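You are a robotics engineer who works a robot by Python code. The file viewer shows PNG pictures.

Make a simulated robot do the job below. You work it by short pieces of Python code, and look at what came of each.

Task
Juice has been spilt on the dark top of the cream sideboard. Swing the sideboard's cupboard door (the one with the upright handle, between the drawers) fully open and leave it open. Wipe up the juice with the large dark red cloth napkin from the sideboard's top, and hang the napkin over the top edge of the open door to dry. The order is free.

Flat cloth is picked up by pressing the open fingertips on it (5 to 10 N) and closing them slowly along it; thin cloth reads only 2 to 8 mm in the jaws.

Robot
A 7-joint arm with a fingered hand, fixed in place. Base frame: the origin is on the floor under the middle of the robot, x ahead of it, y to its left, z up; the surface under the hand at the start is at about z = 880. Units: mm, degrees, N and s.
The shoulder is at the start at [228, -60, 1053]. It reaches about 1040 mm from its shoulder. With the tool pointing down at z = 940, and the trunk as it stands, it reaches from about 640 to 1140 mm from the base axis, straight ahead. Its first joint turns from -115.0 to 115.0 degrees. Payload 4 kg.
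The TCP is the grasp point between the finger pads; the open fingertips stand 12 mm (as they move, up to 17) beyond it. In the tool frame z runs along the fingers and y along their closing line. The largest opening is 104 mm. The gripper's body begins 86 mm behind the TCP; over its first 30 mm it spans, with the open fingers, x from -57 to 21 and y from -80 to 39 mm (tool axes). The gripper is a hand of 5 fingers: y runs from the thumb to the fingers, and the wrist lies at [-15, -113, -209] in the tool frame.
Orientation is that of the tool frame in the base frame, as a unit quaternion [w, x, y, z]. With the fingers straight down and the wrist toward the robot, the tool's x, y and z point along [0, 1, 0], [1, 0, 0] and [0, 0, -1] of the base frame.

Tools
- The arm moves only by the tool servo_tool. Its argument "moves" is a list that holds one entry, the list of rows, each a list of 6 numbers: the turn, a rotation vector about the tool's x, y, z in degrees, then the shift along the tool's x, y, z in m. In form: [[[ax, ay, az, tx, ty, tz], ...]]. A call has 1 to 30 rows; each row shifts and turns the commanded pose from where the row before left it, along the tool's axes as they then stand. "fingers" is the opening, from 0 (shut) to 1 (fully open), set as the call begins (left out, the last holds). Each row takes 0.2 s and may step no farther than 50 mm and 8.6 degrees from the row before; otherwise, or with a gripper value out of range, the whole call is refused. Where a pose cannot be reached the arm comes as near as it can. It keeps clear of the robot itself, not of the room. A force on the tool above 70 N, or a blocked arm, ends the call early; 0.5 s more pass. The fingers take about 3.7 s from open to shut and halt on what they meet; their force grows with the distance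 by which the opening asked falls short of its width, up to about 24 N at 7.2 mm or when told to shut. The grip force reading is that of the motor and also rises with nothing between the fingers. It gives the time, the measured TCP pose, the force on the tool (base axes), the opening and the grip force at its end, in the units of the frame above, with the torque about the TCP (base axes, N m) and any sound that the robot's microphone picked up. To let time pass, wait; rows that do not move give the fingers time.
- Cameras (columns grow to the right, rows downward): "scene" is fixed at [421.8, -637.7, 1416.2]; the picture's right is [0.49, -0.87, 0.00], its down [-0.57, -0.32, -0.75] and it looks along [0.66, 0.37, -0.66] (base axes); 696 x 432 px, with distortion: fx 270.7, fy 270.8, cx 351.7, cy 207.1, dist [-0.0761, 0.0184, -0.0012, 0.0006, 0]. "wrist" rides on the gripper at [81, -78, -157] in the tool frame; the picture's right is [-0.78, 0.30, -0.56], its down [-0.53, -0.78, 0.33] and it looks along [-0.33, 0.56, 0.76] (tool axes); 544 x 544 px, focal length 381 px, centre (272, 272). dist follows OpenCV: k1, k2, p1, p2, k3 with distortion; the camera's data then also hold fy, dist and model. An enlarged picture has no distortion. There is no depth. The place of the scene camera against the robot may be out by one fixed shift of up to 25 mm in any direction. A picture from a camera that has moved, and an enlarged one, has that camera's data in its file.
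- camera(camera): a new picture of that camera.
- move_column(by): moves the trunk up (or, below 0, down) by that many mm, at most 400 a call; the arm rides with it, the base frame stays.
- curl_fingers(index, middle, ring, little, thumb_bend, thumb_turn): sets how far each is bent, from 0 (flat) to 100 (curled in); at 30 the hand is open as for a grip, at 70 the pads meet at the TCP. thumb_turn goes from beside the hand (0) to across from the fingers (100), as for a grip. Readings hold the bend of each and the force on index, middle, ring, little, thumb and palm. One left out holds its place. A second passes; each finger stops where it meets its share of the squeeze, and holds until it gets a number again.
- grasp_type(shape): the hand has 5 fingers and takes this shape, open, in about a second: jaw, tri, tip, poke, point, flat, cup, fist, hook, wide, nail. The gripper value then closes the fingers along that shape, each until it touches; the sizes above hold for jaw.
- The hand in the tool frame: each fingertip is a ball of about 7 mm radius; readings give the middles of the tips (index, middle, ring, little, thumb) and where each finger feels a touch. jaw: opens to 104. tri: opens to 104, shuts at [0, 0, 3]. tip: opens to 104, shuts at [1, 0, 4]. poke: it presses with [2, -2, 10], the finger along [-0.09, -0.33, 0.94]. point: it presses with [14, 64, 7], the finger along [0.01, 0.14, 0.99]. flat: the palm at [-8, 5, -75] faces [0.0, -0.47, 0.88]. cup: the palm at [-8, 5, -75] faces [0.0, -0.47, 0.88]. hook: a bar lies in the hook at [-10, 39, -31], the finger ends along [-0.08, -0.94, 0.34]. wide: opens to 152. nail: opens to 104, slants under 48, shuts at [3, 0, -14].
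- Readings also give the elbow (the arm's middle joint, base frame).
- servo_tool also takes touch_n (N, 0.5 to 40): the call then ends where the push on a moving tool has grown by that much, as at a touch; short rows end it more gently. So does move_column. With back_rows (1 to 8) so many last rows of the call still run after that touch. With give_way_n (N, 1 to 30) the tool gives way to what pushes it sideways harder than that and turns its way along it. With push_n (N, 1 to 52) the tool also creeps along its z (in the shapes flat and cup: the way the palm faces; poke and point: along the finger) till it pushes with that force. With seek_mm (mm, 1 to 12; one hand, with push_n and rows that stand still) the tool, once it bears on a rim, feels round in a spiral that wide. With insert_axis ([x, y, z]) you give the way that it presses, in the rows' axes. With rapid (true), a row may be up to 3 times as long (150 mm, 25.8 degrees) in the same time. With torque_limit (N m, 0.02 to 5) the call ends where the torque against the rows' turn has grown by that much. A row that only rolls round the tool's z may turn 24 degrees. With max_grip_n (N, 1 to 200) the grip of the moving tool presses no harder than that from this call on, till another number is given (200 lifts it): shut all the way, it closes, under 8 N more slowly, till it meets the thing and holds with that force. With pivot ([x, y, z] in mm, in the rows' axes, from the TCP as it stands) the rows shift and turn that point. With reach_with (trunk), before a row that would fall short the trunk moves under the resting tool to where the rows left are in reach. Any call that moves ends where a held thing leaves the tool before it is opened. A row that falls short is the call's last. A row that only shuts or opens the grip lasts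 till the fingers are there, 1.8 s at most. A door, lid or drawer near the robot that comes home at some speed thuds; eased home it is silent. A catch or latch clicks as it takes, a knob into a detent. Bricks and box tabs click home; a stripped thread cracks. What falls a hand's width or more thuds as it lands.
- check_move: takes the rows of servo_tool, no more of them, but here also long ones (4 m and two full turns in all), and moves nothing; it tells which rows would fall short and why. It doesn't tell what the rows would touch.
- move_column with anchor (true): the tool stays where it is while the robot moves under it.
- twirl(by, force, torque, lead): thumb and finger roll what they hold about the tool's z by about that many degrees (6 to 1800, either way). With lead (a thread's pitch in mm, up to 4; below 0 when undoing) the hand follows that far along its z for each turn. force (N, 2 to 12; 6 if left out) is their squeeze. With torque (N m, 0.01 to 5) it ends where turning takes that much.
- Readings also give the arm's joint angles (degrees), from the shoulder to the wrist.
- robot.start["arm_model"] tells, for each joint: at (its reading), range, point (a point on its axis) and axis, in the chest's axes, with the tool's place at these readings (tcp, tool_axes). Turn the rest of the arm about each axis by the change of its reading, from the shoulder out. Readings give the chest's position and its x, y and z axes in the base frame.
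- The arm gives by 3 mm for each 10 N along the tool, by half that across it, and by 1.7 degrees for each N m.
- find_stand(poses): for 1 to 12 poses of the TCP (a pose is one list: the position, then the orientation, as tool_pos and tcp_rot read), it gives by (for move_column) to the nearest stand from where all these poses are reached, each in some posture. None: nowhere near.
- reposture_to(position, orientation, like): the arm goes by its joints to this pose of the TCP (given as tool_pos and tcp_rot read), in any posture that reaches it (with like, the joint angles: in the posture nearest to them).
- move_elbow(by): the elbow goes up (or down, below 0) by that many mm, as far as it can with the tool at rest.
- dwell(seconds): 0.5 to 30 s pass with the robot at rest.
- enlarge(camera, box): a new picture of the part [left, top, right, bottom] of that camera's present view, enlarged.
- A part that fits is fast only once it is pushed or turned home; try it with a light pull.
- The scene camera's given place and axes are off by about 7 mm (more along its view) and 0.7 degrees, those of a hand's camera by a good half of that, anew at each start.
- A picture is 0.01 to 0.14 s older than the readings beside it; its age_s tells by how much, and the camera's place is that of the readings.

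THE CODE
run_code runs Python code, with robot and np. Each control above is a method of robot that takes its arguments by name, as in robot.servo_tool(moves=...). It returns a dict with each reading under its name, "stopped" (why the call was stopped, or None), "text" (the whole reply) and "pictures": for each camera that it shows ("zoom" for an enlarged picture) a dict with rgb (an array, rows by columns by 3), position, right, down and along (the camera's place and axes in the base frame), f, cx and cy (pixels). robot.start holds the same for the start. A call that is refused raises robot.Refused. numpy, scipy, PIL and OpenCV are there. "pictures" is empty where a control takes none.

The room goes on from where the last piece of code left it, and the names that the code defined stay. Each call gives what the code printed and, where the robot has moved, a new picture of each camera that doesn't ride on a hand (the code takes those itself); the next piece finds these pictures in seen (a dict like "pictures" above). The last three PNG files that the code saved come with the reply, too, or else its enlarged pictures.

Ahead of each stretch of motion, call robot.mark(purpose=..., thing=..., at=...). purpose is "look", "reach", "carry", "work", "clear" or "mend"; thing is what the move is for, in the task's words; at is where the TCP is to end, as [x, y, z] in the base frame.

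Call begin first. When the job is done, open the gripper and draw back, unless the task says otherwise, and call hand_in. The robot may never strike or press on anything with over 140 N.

Request:
begin()

```text
The code runs in /workdir/runs/start0.
t: 0.0
tool_pos: [684.0, 276.4, 1064.5]
tcp_rot: [-0.001, 0.707, 0.707, 0.0]
force: [-0.7, 0.5, 0.3]
wrist_torque: [-0.01, -0.04, 0.01]
gripper_width: 103.6
finger_force: 0.1
shape: jaw
bend: [30.0, 30.0, 30.0, 30.0, 30.0, 97.0]
finger forces: [0.1, 0.1, 0.0, 0.1, 0.1, 0.1]
fingertips: [[5.7, 58.1, 2.4], [-11.2, 58.5, 4.2], [-28.0, 58.8, 0.2], [-43.5, 57.4, -19.1], [-0.1, -59.2, 1.6]]
joint angles: [-19.5, 14.9, 27.9, 111.5, 125.2, -40.4, -96.3]
elbow: [356.7, 5.7, 1453.8]
trunk travel left (down, up): [-588.0, 322.0]
chest position: [229.2, -0.0, 1051.0]
chest axes: [[1.0, 0.0, -0.0009], [0.0, 1.0, -0.0002], [0.0009, 0.0002, 1.0]]
at 0 s; pictures: scene
```

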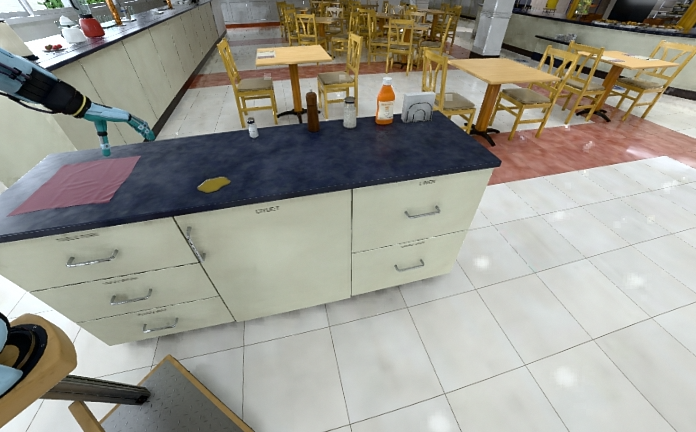

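```python
import numpy as np, cv2
from PIL import Image
S=robot.start
print({k:(v if k not in('pictures',) else None) for k,v in S.items()})
for k,p in S['pictures'].items():
    print(k,{a:b for a,b in p.items() if a!='rgb'})
r=robot.camera(camera='wrist')
print(r['text'])
W0=r['pictures']['wrist']
print({a:b for a,b in W0.items() if a!='rgb'})
Image.fromarray(W0['rgb']).save('w0.png')
r=robot.enlarge(camera='scene',box=[0,110,280,290]); Z1=r['pictures']['zoom']
print({a:b for a,b in Z1.items() if a!='rgb'},Z1['rgb'].shape)
Image.fromarray(Z1['rgb']).save('z1.png')
r=robot.enlarge(camera='scene',box=[150,160,400,340]); Z2=r['pictures']['zoom']
Image.fromarray(Z2['rgb']).save('z2.png')
print({a:b for a,b in Z2.items() if a!='rgb'},Z2['rgb'].shape)
```

```text
{'stopped': None, 'text': 't: 0.0\ntool_pos: [684.0, 276.4, 1064.5]\ntcp_rot: [-0.001, 0.707, 0.707, 0.0]\nforce: [-0.7, 0.5, 0.3]\nwrist_torque: [-0.01, -0.04, 0.01]\ngripper_width: 103.6\nfinger_force: 0.1\nshape: jaw\nbend: [30.0, 30.0, 30.0, 30.0, 30.0, 97.0]\nfinger forces: [0.1, 0.1, 0.0, 0.1, 0.1, 0.1]\nfingertips: [[5.7, 58.1, 2.4], [-11.2, 58.5, 4.2], [-28.0, 58.8, 0.2], [-43.5, 57.4, -19.1], [-0.1, -59.2, 1.6]]\njoint angles: [-19.5, 14.9, 27.9, 111.5, 125.2, -40.4, -96.3]\nelbow: [356.7, 5.7, 1453.8]\ntrunk travel left (down, up): [-588.0, 322.0]\nchest position: [229.2, -0.0, 1051.0]\nchest axes: [[1.0, 0.0, -0.0009], [0.0, 1.0, -0.0002], [0.0009, 0.0002, 1.0]]', 't': 0.0, 'tool_pos': [684.0, 276.4, 1064.5], 'tcp_rot': [-0.001, 0.707, 0.707, 0.0], 'force': [-0.7, 0.5, 0.3], 'wrist_torque': [-0.01, -0.04, 0.01], 'gripper_width': 103.6, 'finger_force': 0.1, 'shape': 'jaw', 'bend': [30.0, 30.0, 30.0, 30.0, 30.0, 97.0], 'finger forces': [0.1, 0.1, 0.0, 0.1, 0.1, 0.1], 'fingertips': [[5.7, 58.1, 2.4], [-11.2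, 58.5, 4.2], [-28.0, 58.8, 0.2], [-43.5, 57.4, -19.1], [-0.1, -59.2, 1.6]], 'joint angles': [-19.5, 14.9, 27.9, 111.5, 125.2, -40.4, -96.3], 'elbow': [356.7, 5.7, 1453.8], 'trunk travel left (down, up)': [-588.0, 322.0], 'chest position': [229.2, -0.0, 1051.0], 'chest axes': [[1.0, 0.0, -0.0009], [0.0, 1.0, -0.0002], [0.0009, 0.0002, 1.0]], 'pictures': None, 'arm_model': {'at': [-19.51, 14.85, 27.88, 111.49, 125.19, -40.41, -96.34], 'range': [[-112.0, 112.0], [-18.0, 155.0], [-147.0, 147.0], [2.0, 147.0], [-164.0, 164.0], [-115.0, 115.0], [-172.0, 172.0]], 'point': [[-0.8, -60.2, -99.5], [-0.9, -60.2, 0.5], [29.7, -49.4, 123.5], [127.2, 5.1, 401.4], [207.8, 96.4, 366.2], [339.7, 261.2, 221.9], [381.9, 261.2, 166.1]], 'axis': [[0.0009, 0.0002, -1.0], [-0.334, 0.9426, -0.0001], [0.2408, 0.0854, 0.9668], [-0.7214, 0.6821, 0.1194], [0.5159, 0.6444, -0.5643], [0.7932, -0.1107, 0.5988], [0.6025, 0.0003, -0.7981]], 'slides': [False, False, False, False, False, False, False], 'tcp': [453.3, 276.3, 12.8], 'tool_axes': [[0.0001, 1.0, 0.0004], [1.0, -0.0001, 0.0008], [0.0008, 0.0004, -1.0]]}}
scene {'position': array([ 421.8, -637.7, 1416.2]), 'right': array([ 0.4908, -0.8713,  0.    ]), 'down': array([-0.5727, -0.3226, -0.7536]), 'along': array([ 0.6566,  0.3699, -0.6573]), 'f': 270.7, 'cx': 351.7, 'cy': 207.1, 'fy': 270.8, 'dist': array([-0.0761,  0.0184, -0.0012,  0.0006,  0.    ]), 'model': 'radial', 'age_s': 0.092}
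wrist {'position': array([ 605.8,  359. , 1219.7]), 'right': array([ 0.2969, -0.7759,  0.5567]), 'down': array([-0.7767, -0.5353, -0.3317]), 'along': array([ 0.5554, -0.3339, -0.7616]), 'f': 380.9, 'cx': 272.0, 'cy': 272.0, 'age_s': 0.042}
taken
{'position': array([ 605.8,  359. , 1219.7]), 'right': array([ 0.2969, -0.7759,  0.5567]), 'down': array([-0.7767, -0.5353, -0.3317]), 'along': array([ 0.5554, -0.3339, -0.7616]), 'f': 380.9, 'cx': 272.0, 'cy': 272.0, 'age_s': 0.042}
{'position': array([ 421.8, -637.7, 1416.2]), 'right': array([ 0.4908, -0.8713,  0.    ]), 'down': array([-0.5727, -0.3226, -0.7536]), 'along': array([ 0.6566,  0.3699, -0.6573]), 'f': 601.0, 'cx': 853.5, 'cy': 232.2, 'age_s': 0.092} (434, 696, 3)
{'position': array([ 421.8, -637.7, 1416.2]), 'right': array([ 0.4908, -0.8713,  0.    ]), 'down': array([-0.5727, -0.3226, -0.7536]), 'along': array([ 0.6566,  0.3699, -0.6573]), 'f': 619.2, 'cx': 535.9, 'cy': 111.6, 'age_s': 0.092} (434, 696, 3)
at 0 s; pictures: w0.png, z1.png, z2.png
```

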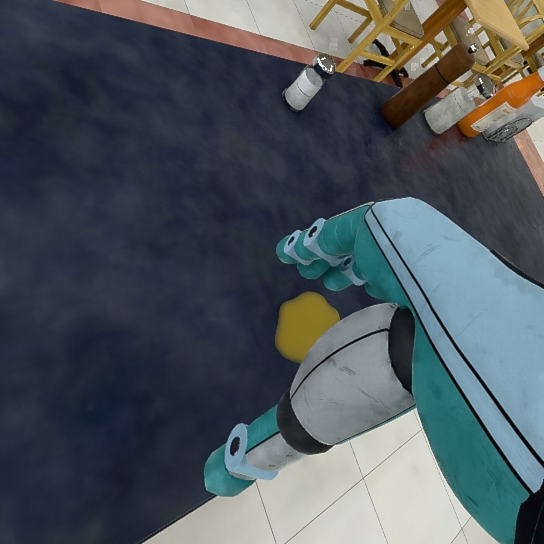

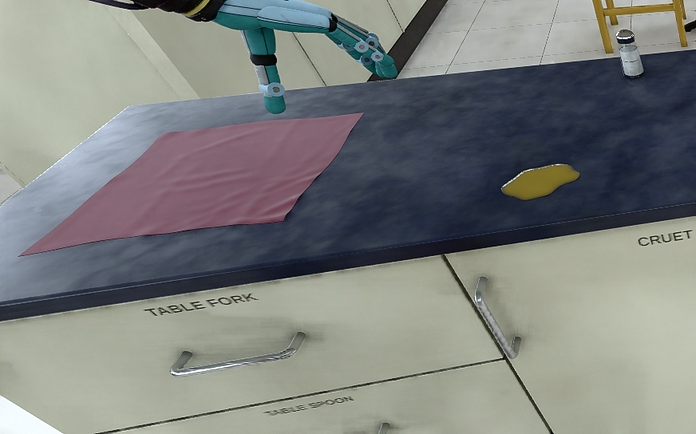

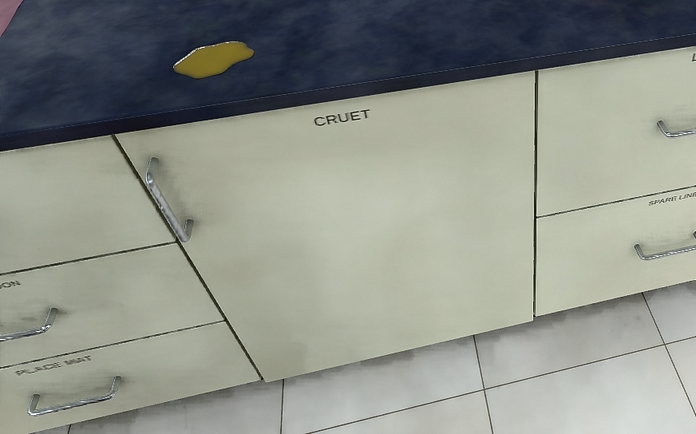

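```python
from scipy.spatial.transform import Rotation as Rot
def ray(p,u,v):
    fy=p.get('fy',p['f'])
    if 'dist' in p and p['dist'] is not None:
        K=np.array([[p['f'],0,p['cx']],[0,fy,p['cy']],[0,0,1]])
        x,y=cv2.undistortPoints(np.array([[[u,v]]],float),K,np.array(p['dist']))[0,0]
    else:
        x,y=(u-p['cx'])/p['f'],(v-p['cy'])/fy
    d=p['right']*x+p['down']*y+p['along']
    return np.array(p['position'],float),d/np.linalg.norm(d)
def hit(p,u,v,ax,val):
    o,d=ray(p,u,v); return o+d*(val-o[ax])/d[ax]
def proj(p,P):
    P=np.atleast_2d(P)-p['position']
    c=np.stack([P@p['right'],P@p['down'],P@p['along']],1)
    fy=p.get('fy',p['f'])
    K=np.array([[p['f'],0,p['cx']],[0,fy,p['cy']],[0,0,1]])
    return cv2.projectPoints(c,np.zeros(3),np.zeros(3),K,np.array(p.get('dist',np.zeros(5)),float))[0][:,0]
def tri(obs):
    A=np.zeros((3,3));b=np.zeros(3);rs=[]
    for p,u,v in obs:
        o,d=ray(p,u,v);M=np.eye(3)-np.outer(d,d);A+=M;b+=M@o;rs.append((o,M))
    X=np.linalg.solve(A,b)
    return X,[np.linalg.norm(M@(X-o)) for o,M in rs]
def zoom(box,name,cam='scene'):
    r=robot.enlarge(camera=cam,box=box); Z=r['pictures']['zoom']; Image.fromarray(Z['rgb']).save(name); return Z
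np.set_printoptions(precision=1,suppress=True)
S0=S['pictures']['scene']
for n,(u,v) in dict(n1=(21,255),n2=(284,221),n3=(363,113),n4=(165,133),j=(540,181),salt=(633,75),c=(129,106),e1=(0,303),e2=(696,201)).items():
    print(n,hit(Z1,u,v,2,880))
for n,(u,v) in dict(j=(307,328),salt=(295,101),e1=(143,543),e2=(215,497),b1=(55,0),b2=(380,82)).items():
    print('w',n,hit(W0,u,v,2,880))
print(tri([(Z1,625,36),(W0,325,64)]))
print(hit(S0,501,161,2,880),hit(S0,438,111,2,880))
Z3=zoom([160,205,240,275],'z3.png')
Z4=zoom([230,70,450,150],'z4.png')
Z5=zoom([0,290,270,432],'z5.png')
```

```text
n1 [386.6 585.4 880. ]
n2 [590.3 363.9 880. ]
n3 [812.1 571.2 880. ]
n4 [611.8 792.4 880. ]
j [828.1 132.5 880. ]
salt [1151.6  264.1  880. ]
c [620.8 961.  880. ]
e1 [344.3 490.1 880. ]
e2 [ 905.6 -104.3  880. ]
w j [815.4 142.5 880. ]
w salt [1146.7  276.6  880. ]
w e1 [577.8 229.6 880. ]
w e2 [622.8 184.7 880. ]
w b1 [985.4 556.9 880. ]
w b2 [1401.8  136.7  880. ]
(array([1166.1,  277.4,  946.8]), [np.float64(2.9002148372436314), np.float64(2.9002148372432965)])
[1474.5 -704.7  880. ] [1841.7 -354.1  880. ]
at 0 s; pictures: z3.png, z4.png, z5.png
```

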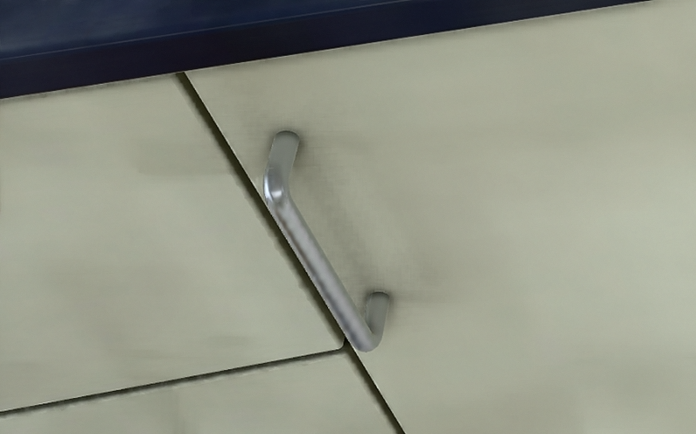

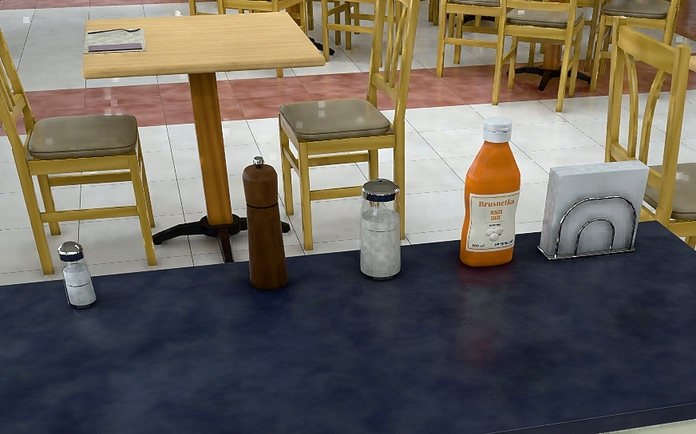

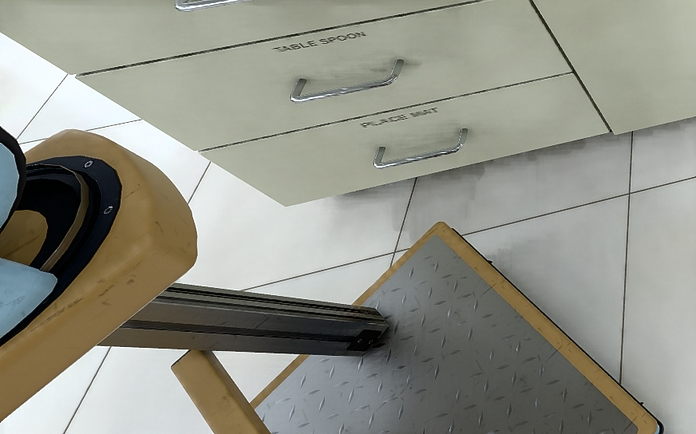

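```python
Za=zoom([0,190,120,265],'za.png')
Zb=zoom([300,160,420,235],'zb.png')
Zc=zoom([400,125,520,200],'zc.png')
```

```text
at 0 s; pictures: za.png, zb.png, zc.png
```

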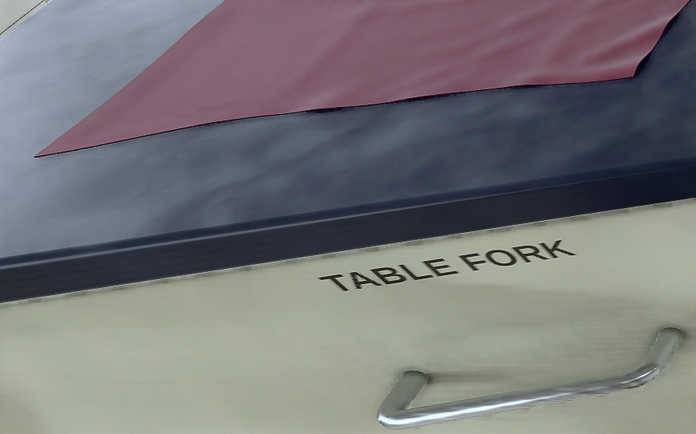

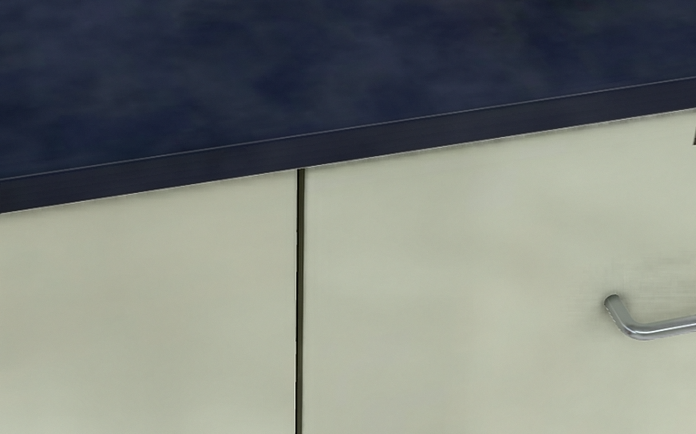

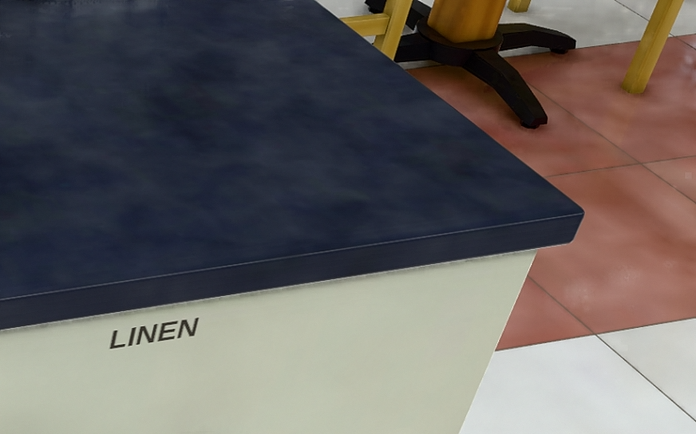

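```python
E=np.array([hit(Za,0,267,2,880),hit(Za,340,221,2,880),hit(Zb,0,180,2,880),hit(Zb,696,76,2,880),hit(Zc,0,300,2,880),hit(Zc,583,212,2,880)])
print(E)
c=E.mean(0); _,_,vt=np.linalg.svd(E-c); U=vt[0]*np.sign(vt[0][0]); N=np.array([-U[1],U[0],0]); Zv=np.array([0,0,1.])
print(np.round(U*1000),np.round(N*1000),np.degrees(np.arctan2(N[1],N[0])),E@N,E@U)
print('wrist edge',hit(W0,143,543,2,880)@N,hit(W0,215,497,2,880)@N,hit(W0,412,408,2,880)@N,hit(W0,55,0,2,880)@N,hit(W0,380,82,2,880)@N)
def toS(P): P=np.array(P,float); return np.array([P@U,P@N,P[2]])
def toB(s): return s[0]*U+s[1]*N+s[2]*Zv
def hitn(p,u,v,n):
    o,d=ray(p,u,v); return toS(o+d*(n-o@N)/(d@N))
n0=(E@N).mean()
print('cam',toS(S0['position']))
print('edge lower',hitn(Zb,0,212,n0),hitn(Zb,696,108,n0),hitn(Zc,572,241,n0),hitn(Za,0,302,n0))
for dn in (0,10,20,30):
    n=n0+dn
    print(dn,'doorTL',hitn(Z3,183,73,n),'TR',hitn(Zb,299,170,n),'BL',hitn(Z2,264,381,n),'BR',hitn(Z2,533,320,n),'h1',hitn(Z3,287,140,n),'h2',hitn(Z3,378,299,n),'side',hitn(Zc,537,250,n))
def rect(p,fn,w,h):
    jj,ii=np.meshgrid(np.arange(w),np.arange(h))
    P=fn(jj.ravel().astype(float),ii.ravel().astype(float))
    uv=proj(p,P).reshape(h,w,2).astype(np.float32)
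    return cv2.remap(p['rgb'],uv[...,0],uv[...,1],cv2.INTER_LINEAR)
def topview(p,u0=-350,u1=850,na=500,nb=1200,z=880,s=1.0):
    w=int((u1-u0)*s);h=int((nb-na)*s)
    im=rect(p,lambda j,i:(u0+j/s)[:,None]*U+(nb-i/s)[:,None]*N+z*Zv,w,h)
    for u in range(int(np.ceil(u0/100))*100,u1,100):
        cv2.line(im,(int((u-u0)*s),0),(int((u-u0)*s),h),(0,255,0),1); cv2.putText(im,str(u),(int((u-u0)*s)+2,12),0,0.4,(255,255,0))
    for n in range(int(np.ceil(na/100))*100,nb,100):
        cv2.line(im,(0,int((nb-n)*s)),(w,int((nb-n)*s)),(0,255,0),1); cv2.putText(im,str(n),(2,int((nb-n)*s)-2),0,0.4,(255,255,0))
    return im
Image.fromarray(topview(Z1)).save('t1.png');Image.fromarray(topview(W0)).save('t2.png')
```

```text
[[ 344.9  482.1  880. ]
 [ 447.7  367.9  880. ]
 [ 943.8 -150.6  880. ]
 [1235.6 -457.3  880. ]
 [1181.9 -402.2  880. ]
 [1473.6 -707.5  880. ]]
[ 689. -725.    0.] [725. 689.   0.] 43.55333363380419 [582.1 577.9 580.2 580.4 579.4 580.5] [-111.8   41.9  759.4 1182.8 1105.9 1528.1]
wrist edge 576.925894159669 578.660696222355 546.7674172765003 1097.888726590869 1110.0793630281805
cam [ 752.8 -133.7 1416.2]
edge lower [756.6 580.1 857.6] [1187.   580.1  855.7] [1528.9  580.1  857.1] [-126.8  580.1  858.4]
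0 doorTL [358.7 580.1 855.8] TR [932.4 580.1 854.8] BL [356.5 580.1 162.4] BR [926.2 580.1 159.4] h1 [386.7 580.1 800.3] h2 [386.3 580.1 667. ] side [1502.5  580.1  854. ]
10 doorTL [353.2 590.1 847.9] TR [935.  590.1 847. ] BL [350.9 590.1 144.9] BR [928.6 590.1 141.8] h1 [381.6 590.1 791.6] h2 [381.1 590.1 656.5] side [1513.   590.1  846.1]
20 doorTL [347.6 600.1 840.1] TR [937.5 600.1 839.1] BL [345.4 600.1 127.3] BR [931.  600.1 124.2] h1 [376.4 600.1 783. ] h2 [376.  600.1 646. ] side [1523.5  600.1  838.2]
30 doorTL [342.1 610.1 832.2] TR [940.  610.1 831.3] BL [339.8 610.1 109.7] BR [933.5 610.1 106.6] h1 [371.3 610.1 774.4] h2 [370.9 610.1 635.5] side [1534.   610.1  830.4]
at 0 s; pictures: t1.png, t2.png
```

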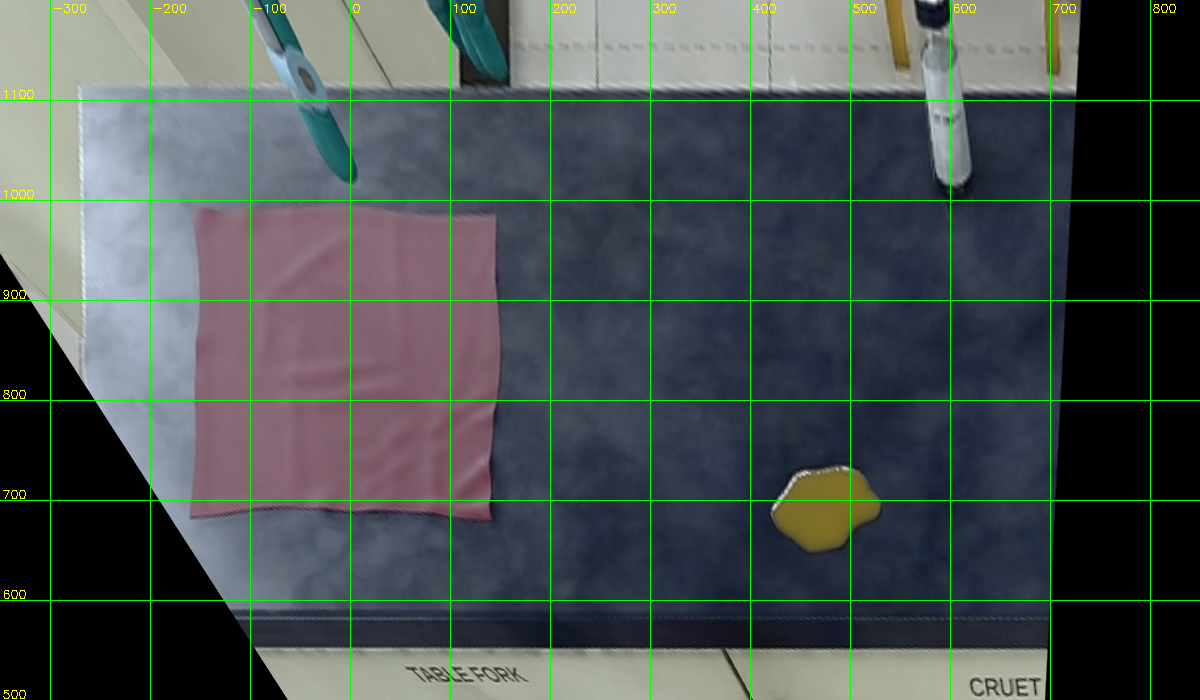

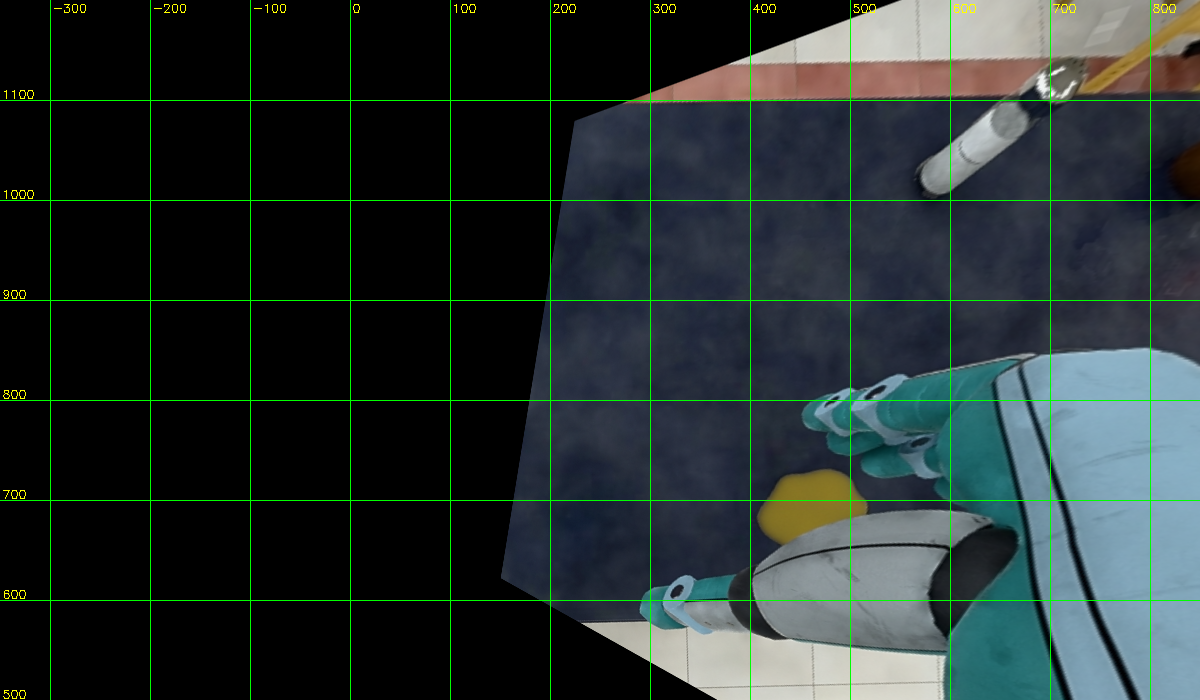

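```python
AM=S['arm_model']
q0=np.array(AM['at']);RNG=np.array(AM['range']);PT=np.array(AM['point']);AX=np.array(AM['axis']);AX/=np.linalg.norm(AX,axis=1)[:,None]
TCP0=np.array(AM['tcp']);RT0=np.array(AM['tool_axes']).T
CH=np.array(S['chest position'])
def fk(q,ch=None):
    ch=CH if ch is None else ch
    R=np.eye(3);t=np.zeros(3);pts=[];axs=[]
    for i in range(7):
        pts.append(R@PT[i]+t+ch);axs.append(R@AX[i])
        Ri=Rot.from_rotvec(AX[i]*np.radians(q[i]-q0[i])).as_matrix()
        t=R@(PT[i]-Ri@PT[i])+t;R=R@Ri
    return R@TCP0+t+ch,R@RT0,np.array(pts),np.array(axs)
def ik(p,R,q,ch=None,it=60,center=0.0):
    q=np.array(q,float)
    for k in range(it):
        P,Rc,pts,axs=fk(q,ch)
        e=np.r_[(p-P)/300,Rot.from_matrix(R@Rc.T).as_rotvec()]
        if np.linalg.norm(e)<1e-4 and k>3: break
        J=np.r_[np.cross(axs,P-pts).T/300,axs.T]
        Ji=J.T@np.linalg.inv(J@J.T+1e-3*np.eye(6))
        dq=Ji@e
        if center and k<4:
            x=(q-RNG.mean(1))/(np.ptp(RNG,axis=1)/2)
            dq+=(np.eye(7)-Ji@J)@(-center*x**3)
        dq*=min(1,0.3/np.abs(dq).max())
        q=np.clip(q+np.degrees(dq),RNG[:,0],RNG[:,1])
    return q,np.linalg.norm(e)
SB=np.stack([U,N,Zv],1)
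def Rside(yaw,pitch,roll=0):
    # handshake pose: z along +n turned by yaw (ccw), pitched down by pitch; x up
    R=np.stack([Zv,U,N],1)
    return Rot.from_rotvec(Zv*np.radians(yaw)).as_matrix()@R@Rot.from_euler('y',-pitch,degrees=True).as_matrix()@Rot.from_euler('z',roll,degrees=True).as_matrix()
def quat(R):
    x,y,z,w=Rot.from_matrix(R).as_quat();return [w,x,y,z]
def Rq(q): return Rot.from_quat([q[1],q[2],q[3],q[0]]).as_matrix()
print(np.round(SB.T@Rside(0,30)*100))
last=S
def cur(): return np.array(last['tool_pos'],float),Rq(last['tcp_rot'])
def rows_from(poses,start=None):
    p,R=start if start is not None else cur()
    rows=[]
    for P,Rn in poses:
        rv=np.degrees(Rot.from_matrix(R.T@Rn).as_rotvec()); t=R.T@(P-p)/1000
        rows.append([float(x) for x in np.r_[rv,t]]);p,R=P,Rn
    return rows
# handle bar stand-off
for n in (545,550,555,560): print(n,hitn(Z3,274,192,n),hitn(Z3,320,268,n),hitn(Z3,367,343,n))
print('platform',toS(hit(Z5,442,222,2,0)),toS(hit(Z5,442,222,2,100)),toS(hit(Z5,442,222,2,200)))
for pitch in (0,30,45,60):
  for yaw in (0,-20):
    r=robot.check_move(moves=[rows_from([(toB([340,480,980]),Rside(yaw,75)),(toB([370,480,800]),Rside(yaw,pitch)),(toB([370,555,735]),Rside(yaw,pitch)),(toB([410,370,735]),Rside(yaw+10,pitch)),(toB([520,210,735]),Rside(yaw+20,pitch))])])
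    print(pitch,yaw,r['text'])
print(r.keys())
```

```text
[[ -0. 100.  -0.]
 [ 50.   0.  87.]
 [ 87.   0. -50.]]
545 [385.8 545.  796.8] [385.9 545.  735.9] [386.7 545.  669.7]
550 [383.1 550.  792.2] [383.2 550.  730.9] [384.  550.  664.2]
555 [380.4 555.  787.6] [380.5 555.  725.9] [381.3 555.  658.7]
560 [377.7 560.  783.1] [377.8 560.  720.9] [378.6 560.  653.2]
platform [-22.8 563.3   0. ] [ 32.  514.1 100. ] [ 86.7 464.8 200. ]
0 0 would fall short: row 2, 3, 4, 5 (row 2: joint 4 at its end (1 is at the shoulder); short by 181.0 mm and 75.0 degrees; another posture of the arm reaches the last pose; with reach_with the robot looks for a place from which the rows are in reach)
fingertips at the last pose, as now bent (base frame): [[563.0, -256.0, 742.0], [564.0, -255.0, 725.0], [562.0, -259.0, 708.0], [552.0, -275.0, 693.0], [458.0, -204.0, 735.0]]
0 -20 would fall short: row 2, 3, 4, 5 (row 2: joint 4 at its end (1 is at the shoulder); short by 157.0 mm and 64.0 degrees; another posture of the arm reaches the last pose; with reach_with the robot looks for a place from which the rows are in reach)
fingertips at the last pose, as now bent (base frame): [[552.0, -272.0, 742.0], [553.0, -272.0, 725.0], [550.0, -275.0, 708.0], [535.0, -287.0, 693.0], [470.0, -188.0, 735.0]]
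30 0 would fall short: row 2, 3, 4, 5 (row 2: joint 4 at its end (1 is at the shoulder); short by 180.0 mm and 45.0 degrees; another posture of the arm reaches the last pose; with reach_with the robot looks for a place from which the rows are in reach)
fingertips at the last pose, as now bent (base frame): [[564.0, -253.0, 739.0], [562.0, -261.0, 724.0], [556.0, -271.0, 711.0], [544.0, -292.0, 708.0], [458.0, -205.0, 734.0]]
30 -20 would fall short: row 2, 3, 4, 5 (row 2: joint 4 at its end (1 is at the shoulder); short by 142.0 mm and 35.0 degrees; another posture of the arm reaches the last pose; with reach_with the robot looks for a place from which the rows are in reach)
fingertips at the last pose, as now bent (base frame): [[554.0, -271.0, 739.0], [549.0, -277.0, 724.0], [540.0, -285.0, 711.0], [521.0, -300.0, 708.0], [470.0, -189.0, 734.0]]
45 0 would fall short: row 2, 3, 4, 5 (row 2: joint 4 at its end (1 is at the shoulder); short by 179.0 mm and 29.0 degrees; another posture of the arm reaches the last pose; with reach_with the robot looks for a place from which the rows are in reach)
fingertips at the last pose, as now bent (base frame): [[564.0, -253.0, 738.0], [560.0, -263.0, 725.0], [554.0, -276.0, 716.0], [541.0, -297.0, 719.0], [457.0, -205.0, 734.0]]
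45 -20 would fall short: row 2, 3, 4, 5 (row 2: joint 4 at its end (1 is at the shoulder); short by 129.0 mm and 21.0 degrees; the last pose is in reach with the trunk moved by 50.0 mm; with reach_with the robot looks for a place from which the rows are in reach)
fingertips at the last pose, as now bent (base frame): [[554.0, -270.0, 738.0], [547.0, -279.0, 725.0], [536.0, -289.0, 716.0], [517.0, -304.0, 719.0], [470.0, -189.0, 734.0]]
60 0 would fall short: row 2, 3, 4, 5 (row 2: joint 4 at its end (1 is at the shoulder); short by 176.0 mm and 14.0 degrees; the last pose is in reach with the trunk moved by 50.0 mm; with reach_with the robot looks for a place from which the rows are in reach)
fingertips at the last pose, as now bent (base frame): [[565.0, -252.0, 736.0], [559.0, -265.0, 727.0], [552.0, -280.0, 722.0], [540.0, -300.0, 731.0], [457.0, -205.0, 734.0]]
60 -20 would fall short: row 2, 4, 5 (row 2: joint 4 at its end (1 is at the shoulder); short by 91.0 mm and 8.0 degrees; the last pose is in reach with the trunk moved by 100.0 mm; with reach_with the robot looks for a place from which the rows are in reach)
fingertips at the last pose, as now bent (base frame): [[554.0, -270.0, 736.0], [545.0, -280.0, 727.0], [533.0, -292.0, 722.0], [515.0, -306.0, 731.0], [470.0, -189.0, 734.0]]
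dict_keys(['stopped', 'text', 'would fall short', 'fingertips at the last pose, as now bent (base frame)', 'pictures'])
at 0 s; pictures: scene
```

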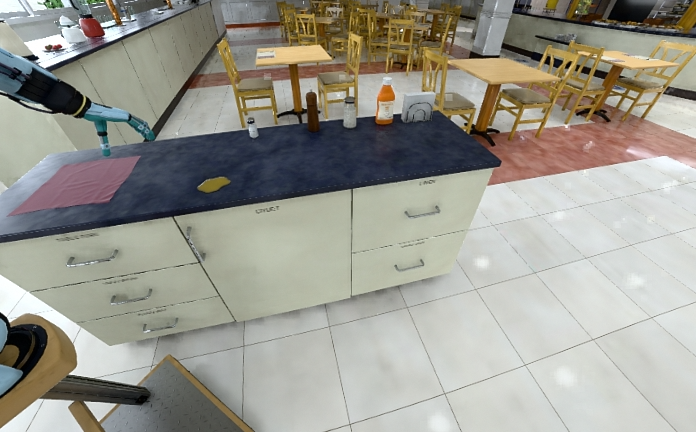

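```python
for q4 in (2,20,40,60,90,120,135,147):
    q=q0.copy();q[3]=q4;P,R,pts,_=fk(q);print(q4,np.linalg.norm(pts[5]-pts[1]))
P,R,pts,_=fk(q0);print([toS(x) for x in pts],np.linalg.norm(pts[3]-pts[1]),np.linalg.norm(pts[5]-pts[3]))
HN=np.array([915,588.]) # hinge guess (u,n)
def doorpt(th,r,out,z):
    a=np.radians(th); d=np.array([-np.cos(a),-np.sin(a)]); o=np.array([np.sin(a),-np.cos(a)])
    x=HN+r*d+out*o; return toB([x[0],x[1],z])
def interp(poses,dp=40,da=7):
    out=[]
    for (p,R),(p2,R2) in zip(poses[:-1],poses[1:]):
        rv=Rot.from_matrix(R.T@R2).as_rotvec()
        n=max(1,int(np.ceil(max(np.linalg.norm(p2-p)/dp,np.degrees(np.linalg.norm(rv))/da))))
        for k in range(1,n+1): out.append((p+(p2-p)*k/n,R@Rot.from_rotvec(rv*k/n).as_matrix()))
    return out
def sim(keys,q,dz=0,center=0.15,verbose=True,ch=None):
    ch=(CH if ch is None else ch)+[0,0,dz]
    P,R,_,_=fk(q,ch);prev=(P,R);res=[]
    for k in keys:
        em=0
        for p,Rr in interp([prev,k],25,5):
            q,e=ik(p,Rr,q,ch,center=center);em=max(em,e)
        prev=k;pts=fk(q,ch)[2];res.append((q,em))
        if verbose: print('   ',toS(k[0]),'q',q,'err %.3f'%em,'elb',toS(pts[3]),'wr',toS(pts[5]))
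    return res
for dz in (0,150,300):
  for pitch,yaw in ((30,0),(45,0),(45,20),(60,0),(30,30)):
    print(dz,pitch,yaw)
    sim([(toB([350,490,960]),Rside(yaw,70)),(toB([370,500,780]),Rside(yaw,pitch)),(doorpt(0,545,35,745),Rside(yaw,pitch)),(doorpt(20,545,35,745),Rside(yaw+20,pitch)),(doorpt(40,545,35,745),Rside(yaw+40,pitch))],q0,dz)
```

```text
124.8 -109.8  -64.1   54.4] err 0.019 elb [ 575.    99.5 1253.7] wr [600.7  33.4 882.3]
0 60 0
    [350. 490. 960.] q [ -8.    6.1  29.5 147.   92.  -37.4 -11.1] err 0.047 elb [ 230.9  199.7 1469.5] wr [ 237.5  410.8 1155.9]
    [370. 500. 780.] q [-12.   46.6  19.9 147.   41.4 -67.4  42.9] err 0.211 elb [ 363.9  415.3 1316. ] wr [264.1 407.7 951.4]
    [370. 553. 745.] q [-17.8  51.4  16.1 141.4  43.3 -63.2  42. ] err 0.030 elb [ 345.1  448.9 1286. ] wr [256.6 435.3 918.7]
    [414.8 368.7 745. ] q [  1.6  56.7 -10.  147.  -16.1 -85.1  41.4] err 0.496 elb [ 472.5  383.9 1251.8] wr [419.4 272.6 894.3]
    [520.  210.9 745. ] q [ 39.7  52.7 -21.4 141.3 -76.2 -65.1  33.9] err 0.455 elb [ 560.2  151.5 1278.6] wr [508.8  47.8 918.7]
0 30 30
    [350. 490. 960.] q [  4.4   1.7  26.6 147.   34.6 -17.6   8.1] err 0.223 elb [ 224.6  169.3 1474.3] wr [ 305.4  385.5 1174.9]
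    [370. 500. 780.] q [ 28.4  67.1  21.5 147.  -33.7 -79.5  31.3] err 0.468 elb [ 581.5  263.2 1182.6] wr [379.6 289.6 864. ]
    [370. 553. 745.] q [ 28.2  74.1  28.7 141.5 -28.3 -74.7  26.7] err 0.003 elb [ 591.3  272.8 1134.3] wr [366.2 332.8 836.5]
    [414.8 368.7 745. ] q [ 55.3  66.4  14.5 138.8 -84.5 -51.7  43.3] err 0.000 elb [ 601.8   71.9 1185.6] wr [486.6 160.5 836.5]
    [520.  210.9 745. ] q [  47.    63.9  -11.4  112.5 -123.5  -77.2   68.4] err 0.000 elb [ 598.9  112.1 1202.9] wr [658.6  39.8 836.6]
150 30 0
    [350. 490. 960.] q [-14.9  36.7  23.1 147.   59.5 -55.3  26.7] err 0.119 elb [ 322.5  379.6 1519.7] wr [ 240.7  425.  1153.4]
    [370. 500. 780.] q [ -27.1   88.6   -0.   134.9   23.4 -106.5   88.2] err 0.166 elb [ 321.6  531.4 1172.1] wr [256.7 311.2 871.6]
    [370. 553. 745.] q [-33.5  88.9  -2.  125.3  27.3 -95.7  89.2] err 0.000 elb [ 276.5  541.9 1169.8] wr [256.7 364.2 836.6]
    [414.8 368.7 745. ] q [ -59.5  127.3  -29.7  131.4   36.6 -115.   140.7] err 0.016 elb [133.5 433.9 917.3] wr [372.9 152.6 836.6]
    [520.  210.9 745. ] q [ -37.1  155.   -65.   111.4   61.2 -115.   165.1] err 0.519 elb [255.8 282.9 810.2] wr [563.5  64.8 835.8]
150 45 0
    [350. 490. 960.] q [-14.9  36.7  23.1 147.   59.5 -55.3  26.7] err 0.119 elb [ 322.5  379.6 1519.7] wr [ 240.7  425.  1153.4]
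    [370. 500. 780.] q [-24.4  79.8   3.4 138.3  25.  -91.3  73.5] err 0.130 elb [ 338.2  525.6 1237.3] wr [256.7 341.4 917.3]
    [370. 553. 745.] q [-29.7  80.9   1.7 128.5  28.3 -81.8  73.4] err 0.000 elb [ 301.8  536.8 1229.6] wr [256.7 394.4 882.3]
    [414.8 368.7 745. ] q [ -18.9   99.5  -22.6  138.3   -8.4 -114.2   77.3] err 0.000 elb [ 387.1  492.1 1095.6] wr [362.6 180.9 882.3]
    [520.  210.9 745. ] q [ 37.   83.6 -24.6 119.4 -75.7 -84.5  42.5] err 0.003 elb [ 623.3  177.5 1212.8] wr [535.1  16.5 882.3]
150 45 20
    [350. 490. 960.] q [ -1.6  37.   27.4 147.   35.7 -56.7  18.5] err 0.276 elb [ 376.7  347.1 1518.9] wr [ 290.1  414.8 1157.1]
    [370. 500. 780.] q [  5.7  81.8  12.  138.6  -9.7 -91.7  36.9] err 0.269 elb [ 517.8  407.7 1223.5] wr [317.7 312.2 917.3]
    [370. 553. 745.] q [  5.4  84.9  17.2 129.4  -6.4 -85.   33.7] err 0.000 elb [ 514.4  412.3 1201.8] wr [317.7 365.2 882.3]
    [414.8 368.7 745. ] q [ 35.5  83.7   1.  132.8 -54.8 -71.7  22. ] err 0.000 elb [ 618.9  205.6 1208.3] wr [430.  174.3 882.3]
    [520.  210.9 745. ] q [  47.    78.   -12.4  111.2 -100.7  -65.3   45.8] err 0.000 elb [ 623.7  111.5 1251.5] wr [600.7  33.4 882.3]
150 60 0
    [350. 490. 960.] q [-14.9  36.7  23.1 147.   59.5 -55.3  26.7] err 0.119 elb [ 322.5  379.6 1519.7] wr [ 240.7  425.  1153.4]
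    [370. 500. 780.] q [-23.2  71.6   6.8 138.3  32.8 -74.3  57.7] err 0.102 elb [ 341.1  514.5 1297.7] wr [256.7 382.3 953.7]
    [370. 553. 745.] q [-27.8  73.9   4.9 128.1  36.1 -66.2  56. ] err 0.000 elb [ 311.2  527.5 1281.3] wr [256.7 435.3 918.7]
    [414.8 368.7 745. ] q [-17.8  89.6 -17.9 143.   -5.  -98.   63.2] err 0.000 elb [ 396.1  500.9 1166.5] wr [348.6 219.3 918.7]
    [520.  210.9 745. ] q [ 27.   82.2 -28.9 128.  -61.  -84.8  32.5] err 0.000 elb [ 608.1  247.  1224.3] wr [508.8  47.8 918.7]
150 30 30
    [350. 490. 960.] q [  6.7  37.8  30.4 147.   24.7 -55.2  11.7] err 0.304 elb [ 408.6  322.7 1515.8] wr [ 318.6  404.6 1157.8]
    [370. 500. 780.] q [ 33.6  91.1  19.4 132.1 -42.7 -76.8  22.7] err 0.298 elb [ 610.6  231.1 1155.8] wr [366.2 279.8 871.5]
    [370. 553. 745.] q [ 34.1  97.3  26.6 123.4 -39.4 -69.5  19. ] err 0.000 elb [ 603.6  230.5 1112.5] wr [366.2 332.9 836.5]
    [414.8 368.7 745. ] q [ 51.4  87.3   9.1 121.1 -85.3 -55.   39.2] err 0.000 elb [ 625.3   93.8 1181.9] wr [486.6 160.5 836.5]
    [520.  210.9 745. ] q [  44.4   84.6  -13.9   97.  -116.   -78.1   62.9] err 0.000 elb [ 626.8  129.2 1202.6] wr [658.6  39.8 836.6]
300 30 0
    [350. 490. 960.] q [-21.9  63.9  13.2 140.9  45.  -66.3  43.3] err 0.000 elb [ 339.3  497.1 1503.3] wr [ 236.6  404.2 1151.5]
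    [370. 500. 780.] q [-32.  106.7  -2.4 111.5  26.7 -99.2  90.8] err 0.000 elb [ 281.8  510.5 1191.9] wr [256.7 311.2 871.6]
    [370. 553. 745.] q [-36.2 107.7  -3.3 101.2  29.9 -89.4  89.2] err 0.000 elb [ 253.4  512.3 1184.5] wr [256.7 364.3 836.6]
    [414.8 368.7 745. ] q [ -31.1  126.   -23.1  106.6   13.2 -114.2  102.8] err 0.000 elb [ 285.7  434.7 1072.8] wr [372.9 152.6 836.6]
    [520.  210.9 745. ] q [ -22.   155.   -65.8   87.    34.6 -115.   130. ] err 0.243 elb [295.5 263.6 960.4] wr [570.8  33.  842. ]
300 45 0
    [350. 490. 960.] q [-21.9  63.9  13.2 140.9  45.  -66.3  43.3] err 0.000 elb [ 339.3  497.1 1503.3] wr [ 236.6  404.2 1151.5]
    [370. 500. 780.] q [-29.9  99.1  -0.4 116.9  26.7 -86.8  78.1] err 0.000 elb [ 298.3  524.8 1245.3] wr [256.7 341.4 917.3]
    [370. 553. 745.] q [-33.3 100.4  -0.9 106.5  29.8 -77.7  75.7] err 0.000 elb [ 274.3  527.3 1235.9] wr [256.7 394.4 882.3]
    [414.8 368.7 745. ] q [ -26.8  116.9  -20.3  114.9    5.2 -104.5   86.2] err 0.000 elb [ 318.7  466.  1126.7] wr [362.6 180.9 882.3]
    [520.  210.9 745. ] q [  18.6  113.3  -37.    98.1  -49.7 -103.5   57.5] err 0.000 elb [ 545.3  278.9 1154.4] wr [535.1  16.5 882.3]
300 45 20
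    [350. 490. 960.] q [-10.2  66.   15.  144.1  23.4 -73.4  28.8] err 0.000 elb [ 413.9  466.2 1489. ] wr [ 272.8  370.6 1151.5]
    [370. 500. 780.] q [ -2.4  99.7   5.2 117.1  -9.5 -90.7  45.9] err 0.000 elb [ 468.7  436.3 1241. ] wr [317.7 312.2 917.3]
    [370. 553. 745.] q [ -2.1 102.2  10.1 107.2  -8.  -82.5  42.2] err 0.000 elb [ 464.7  433.1 1224. ] wr [317.8 365.2 882.3]
    [414.8 368.7 745. ] q [ 25.4 103.   -5.  110.3 -51.5 -78.5  31.9] err 0.000 elb [ 579.4  265.8 1217.3] wr [430.  174.3 882.3]
    [520.  210.9 745. ] q [ 42.9  99.3 -16.1  90.1 -92.8 -70.6  46.7] err 0.000 elb [ 613.2  138.1 1245.4] wr [600.7  33.4 882.3]
300 60 0
    [350. 490. 960.] q [-21.9  63.9  13.2 140.9  45.  -66.3  43.3] err 0.000 elb [ 339.3  497.1 1503.3] wr [ 236.6  404.2 1151.5]
    [370. 500. 780.] q [-29.3  92.    1.4 118.9  31.8 -72.   64. ] err 0.000 elb [ 303.9  533.6 1297. ] wr [256.7 382.3 953.7]
    [370. 553. 745.] q [-32.3  94.    0.9 108.1  35.6 -63.7  60.4] err 0.000 elb [ 282.4  536.2 1282.2] wr [256.7 435.3 918.7]
    [414.8 368.7 745. ] q [-26.  108.6 -16.9 120.7   5.5 -91.4  72.4] err 0.000 elb [ 329.5  492.  1180. ] wr [348.6 219.3 918.7]
    [520.  210.9 745. ] q [ 10.9 110.8 -36.  108.  -38.9 -98.4  49.3] err 0.000 elb [ 527.7  328.9 1170.9] wr [508.8  47.8 918.7]
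300 30 30
    [350. 490. 960.] q [ -2.1  66.9  17.1 144.6  12.9 -73.5  17.7] err 0.000 elb [ 460.   435.5 1482.8] wr [ 294.7  359.  1151.4]
    [370. 500. 780.] q [ 26.5 107.   12.7 109.  -46.7 -78.2  32.6] err 0.000 elb [ 568.6  266.6 1190.6] wr [366.2 279.8 871.5]
    [370. 553. 745.] q [ 27.6 112.3  20.2  99.4 -46.6 -68.9  30.5] err 0.000 elb [ 554.4  259.4 1156.2] wr [366.2 332.9 836.5]
    [414.8 368.7 745. ] q [ 42.3 105.7   2.2  97.3 -84.3 -64.4  45.5] err 0.000 elb [ 597.1  154.1 1198.1] wr [486.6 160.5 836.6]
    [520.  210.9 745. ] q [  42.5  106.3  -17.5   72.2 -108.6  -82.5   65.9] err 0.000 elb [ 597.2  139.3 1196.1] wr [658.6  39.8 836.6]
at 0 s; pictures: none, as the robot has not moved
```

```python
for q4 in (2,20,40,60,135,147):
    q=q0.copy();q[3]=q4;P,R,pts,_=fk(q);print(q4,round(np.linalg.norm(pts[5]-pts[1])),end='; ')
print()
for dz in (200,):
    sim([(toB([330,520,930]),Rside(-15,62)),(toB([365,480,790]),Rside(0,40)),(doorpt(0,545,30,735),Rside(0,40))]+
        [(doorpt(t,545,30,735),Rside(t*0.7,40)) for t in (15,30,45,65)]+
        [(doorpt(65,600,90,780),Rside(35,45)),(doorpt(65,640,-60,800),Rside(0,50)),(doorpt(65,520,-70,800),Rside(-40,55)),(doorpt(90,500,-40,800),Rside(-50,55)),(doorpt(110,480,-40,800),Rside(-50,50)),
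         (toB([700,400,1000]),Rside(-70,80)),(toB([80,837,890]),Rside(-90,90)),(toB([560,690,890]),Rside(-90,90)),(toB([560,690,1200]),Rside(-90,90)),(toB([900,300,1020]),Rside(-90,90)),(toB([1020,300,850]),Rside(-90,90))],q0,dz)
print(np.round(SB.T@Rside(-90,90)))
```

```text
2 801; 20 802; 40 779; 60 733; 135 383; 147 307; 
    [330. 520. 930.] q [-29.4  53.4  16.2 140.5  65.3 -62.   49.7] err 0.000 elb [ 278.6  478.9 1473.7] wr [ 191.6  441.6 1107.7]
    [365. 480. 790.] q [-36.1  90.3  -4.4 133.9  28.6 -94.6  91. ] err 0.000 elb [ 258.7  543.9 1210. ] wr [251.7 310.  913. ]
    [370. 558. 735.] q [-39.6  91.5  -5.5 118.9  31.  -80.9  86.6] err 0.000 elb [ 233.9  545.6 1200.9] wr [256.7 388.  858. ]
    [396.3 418.  735. ] q [ -36.9  106.1  -16.4  128.2   17.9 -103.9   98.9] err 0.000 elb [ 258.2  516.9 1097.6] wr [315.9 230.2 858. ]
    [458.  289.5 735. ] q [ -50.6  137.   -33.4  124.    31.1 -115.   132. ] err 0.033 elb [190.5 389.7 918.8] wr [413.1  90.2 858. ]
    [550.8 181.4 735. ] q [ -28.4  155.   -63.8  107.4   40.8 -115.   143.2] err 0.236 elb [278.6 272.3 859.9] wr [552.5  11.6 857.6]
    [711.9  81.4 735. ] q [  51.7  150.6 -147.    64.2   38.6 -115.   133.3] err 0.379 elb [435.4  80.7 898.5] wr [ 750.6 -123.8  856.8]
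    [743.    6.2 780. ] q [  57.9  147.2 -147.    68.2   37.3 -115.   136.9] err 0.098 elb [449.6  51.7 913.3] wr [ 738.4 -192.3  916.2]
    [590.1  33.3 800. ] q [  -4.5  155.   -70.3  119.9   33.1 -115.   149.3] err 0.184 elb [335.7 230.  861.6] wr [ 481.  -107.5  950.7]
    [631.8 146.3 800. ] q [  4.8  90.3 -31.6 134.2   6.5 -77.4 100.2] err 0.002 elb [ 531.6  390.  1215.2] wr [459.9 117.8 962.8]
    [875.  88. 800.] q [ 31.7  77.4 -22.6  99.7   1.9 -40.5  78.8] err 0.000 elb [ 612.9  216.4 1308. ] wr [700.7  89.7 962.8]
    [1041.6  123.3  800. ] q [ 38.3  86.  -16.2  63.9   8.  -19.3  69.5] err 0.000 elb [ 623.9  173.  1243. ] wr [856.8 116.2 950.6]
    [ 700.  400. 1000.] q [-39.4  74.4 -68.4 104.8  40.7  42.9  83.2] err 0.000 elb [ 267.9  532.5 1351.4] wr [ 613.1  489.  1203.5]
    [ 80. 837. 890.] q [-63.6  96.8 -76.8  23.2  78.9 113.2 164.9] err 0.291 elb [  93.8  531.9 1192.2] wr [  73.6  903.3 1124.4]
    [560. 690. 890.] q [-32.6  89.9 -53.7  41.5  35.2  94.  138.1] err 0.253 elb [ 313.   534.2 1228.5] wr [ 545.   803.3 1099.3]
    [ 560.  690. 1200.] q [-32.7  66.6 -55.1  40.9  22.  113.7 131.5] err 0.000 elb [ 308.1  508.8 1399.2] wr [ 545.   803.3 1409.3]
    [ 900.  300. 1020.] q [  1.6  76.5 -56.6  56.5  20.1  73.9  99.6] err 0.000 elb [ 520.8  394.4 1329.1] wr [ 884.9  413.3 1229.3]
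    [1020.  300.  850.] q [ 16.2  96.5 -55.3  25.3  23.   76.7 108.8] err 0.219 elb [ 579.2  306.8 1181.3] wr [ 930.3  393.1 1070.7]
[[ 1.  0.  0.]
 [ 0. -1.  0.]
 [ 0.  0. -1.]]
at 0 s; pictures: none, as the robot has not moved
```

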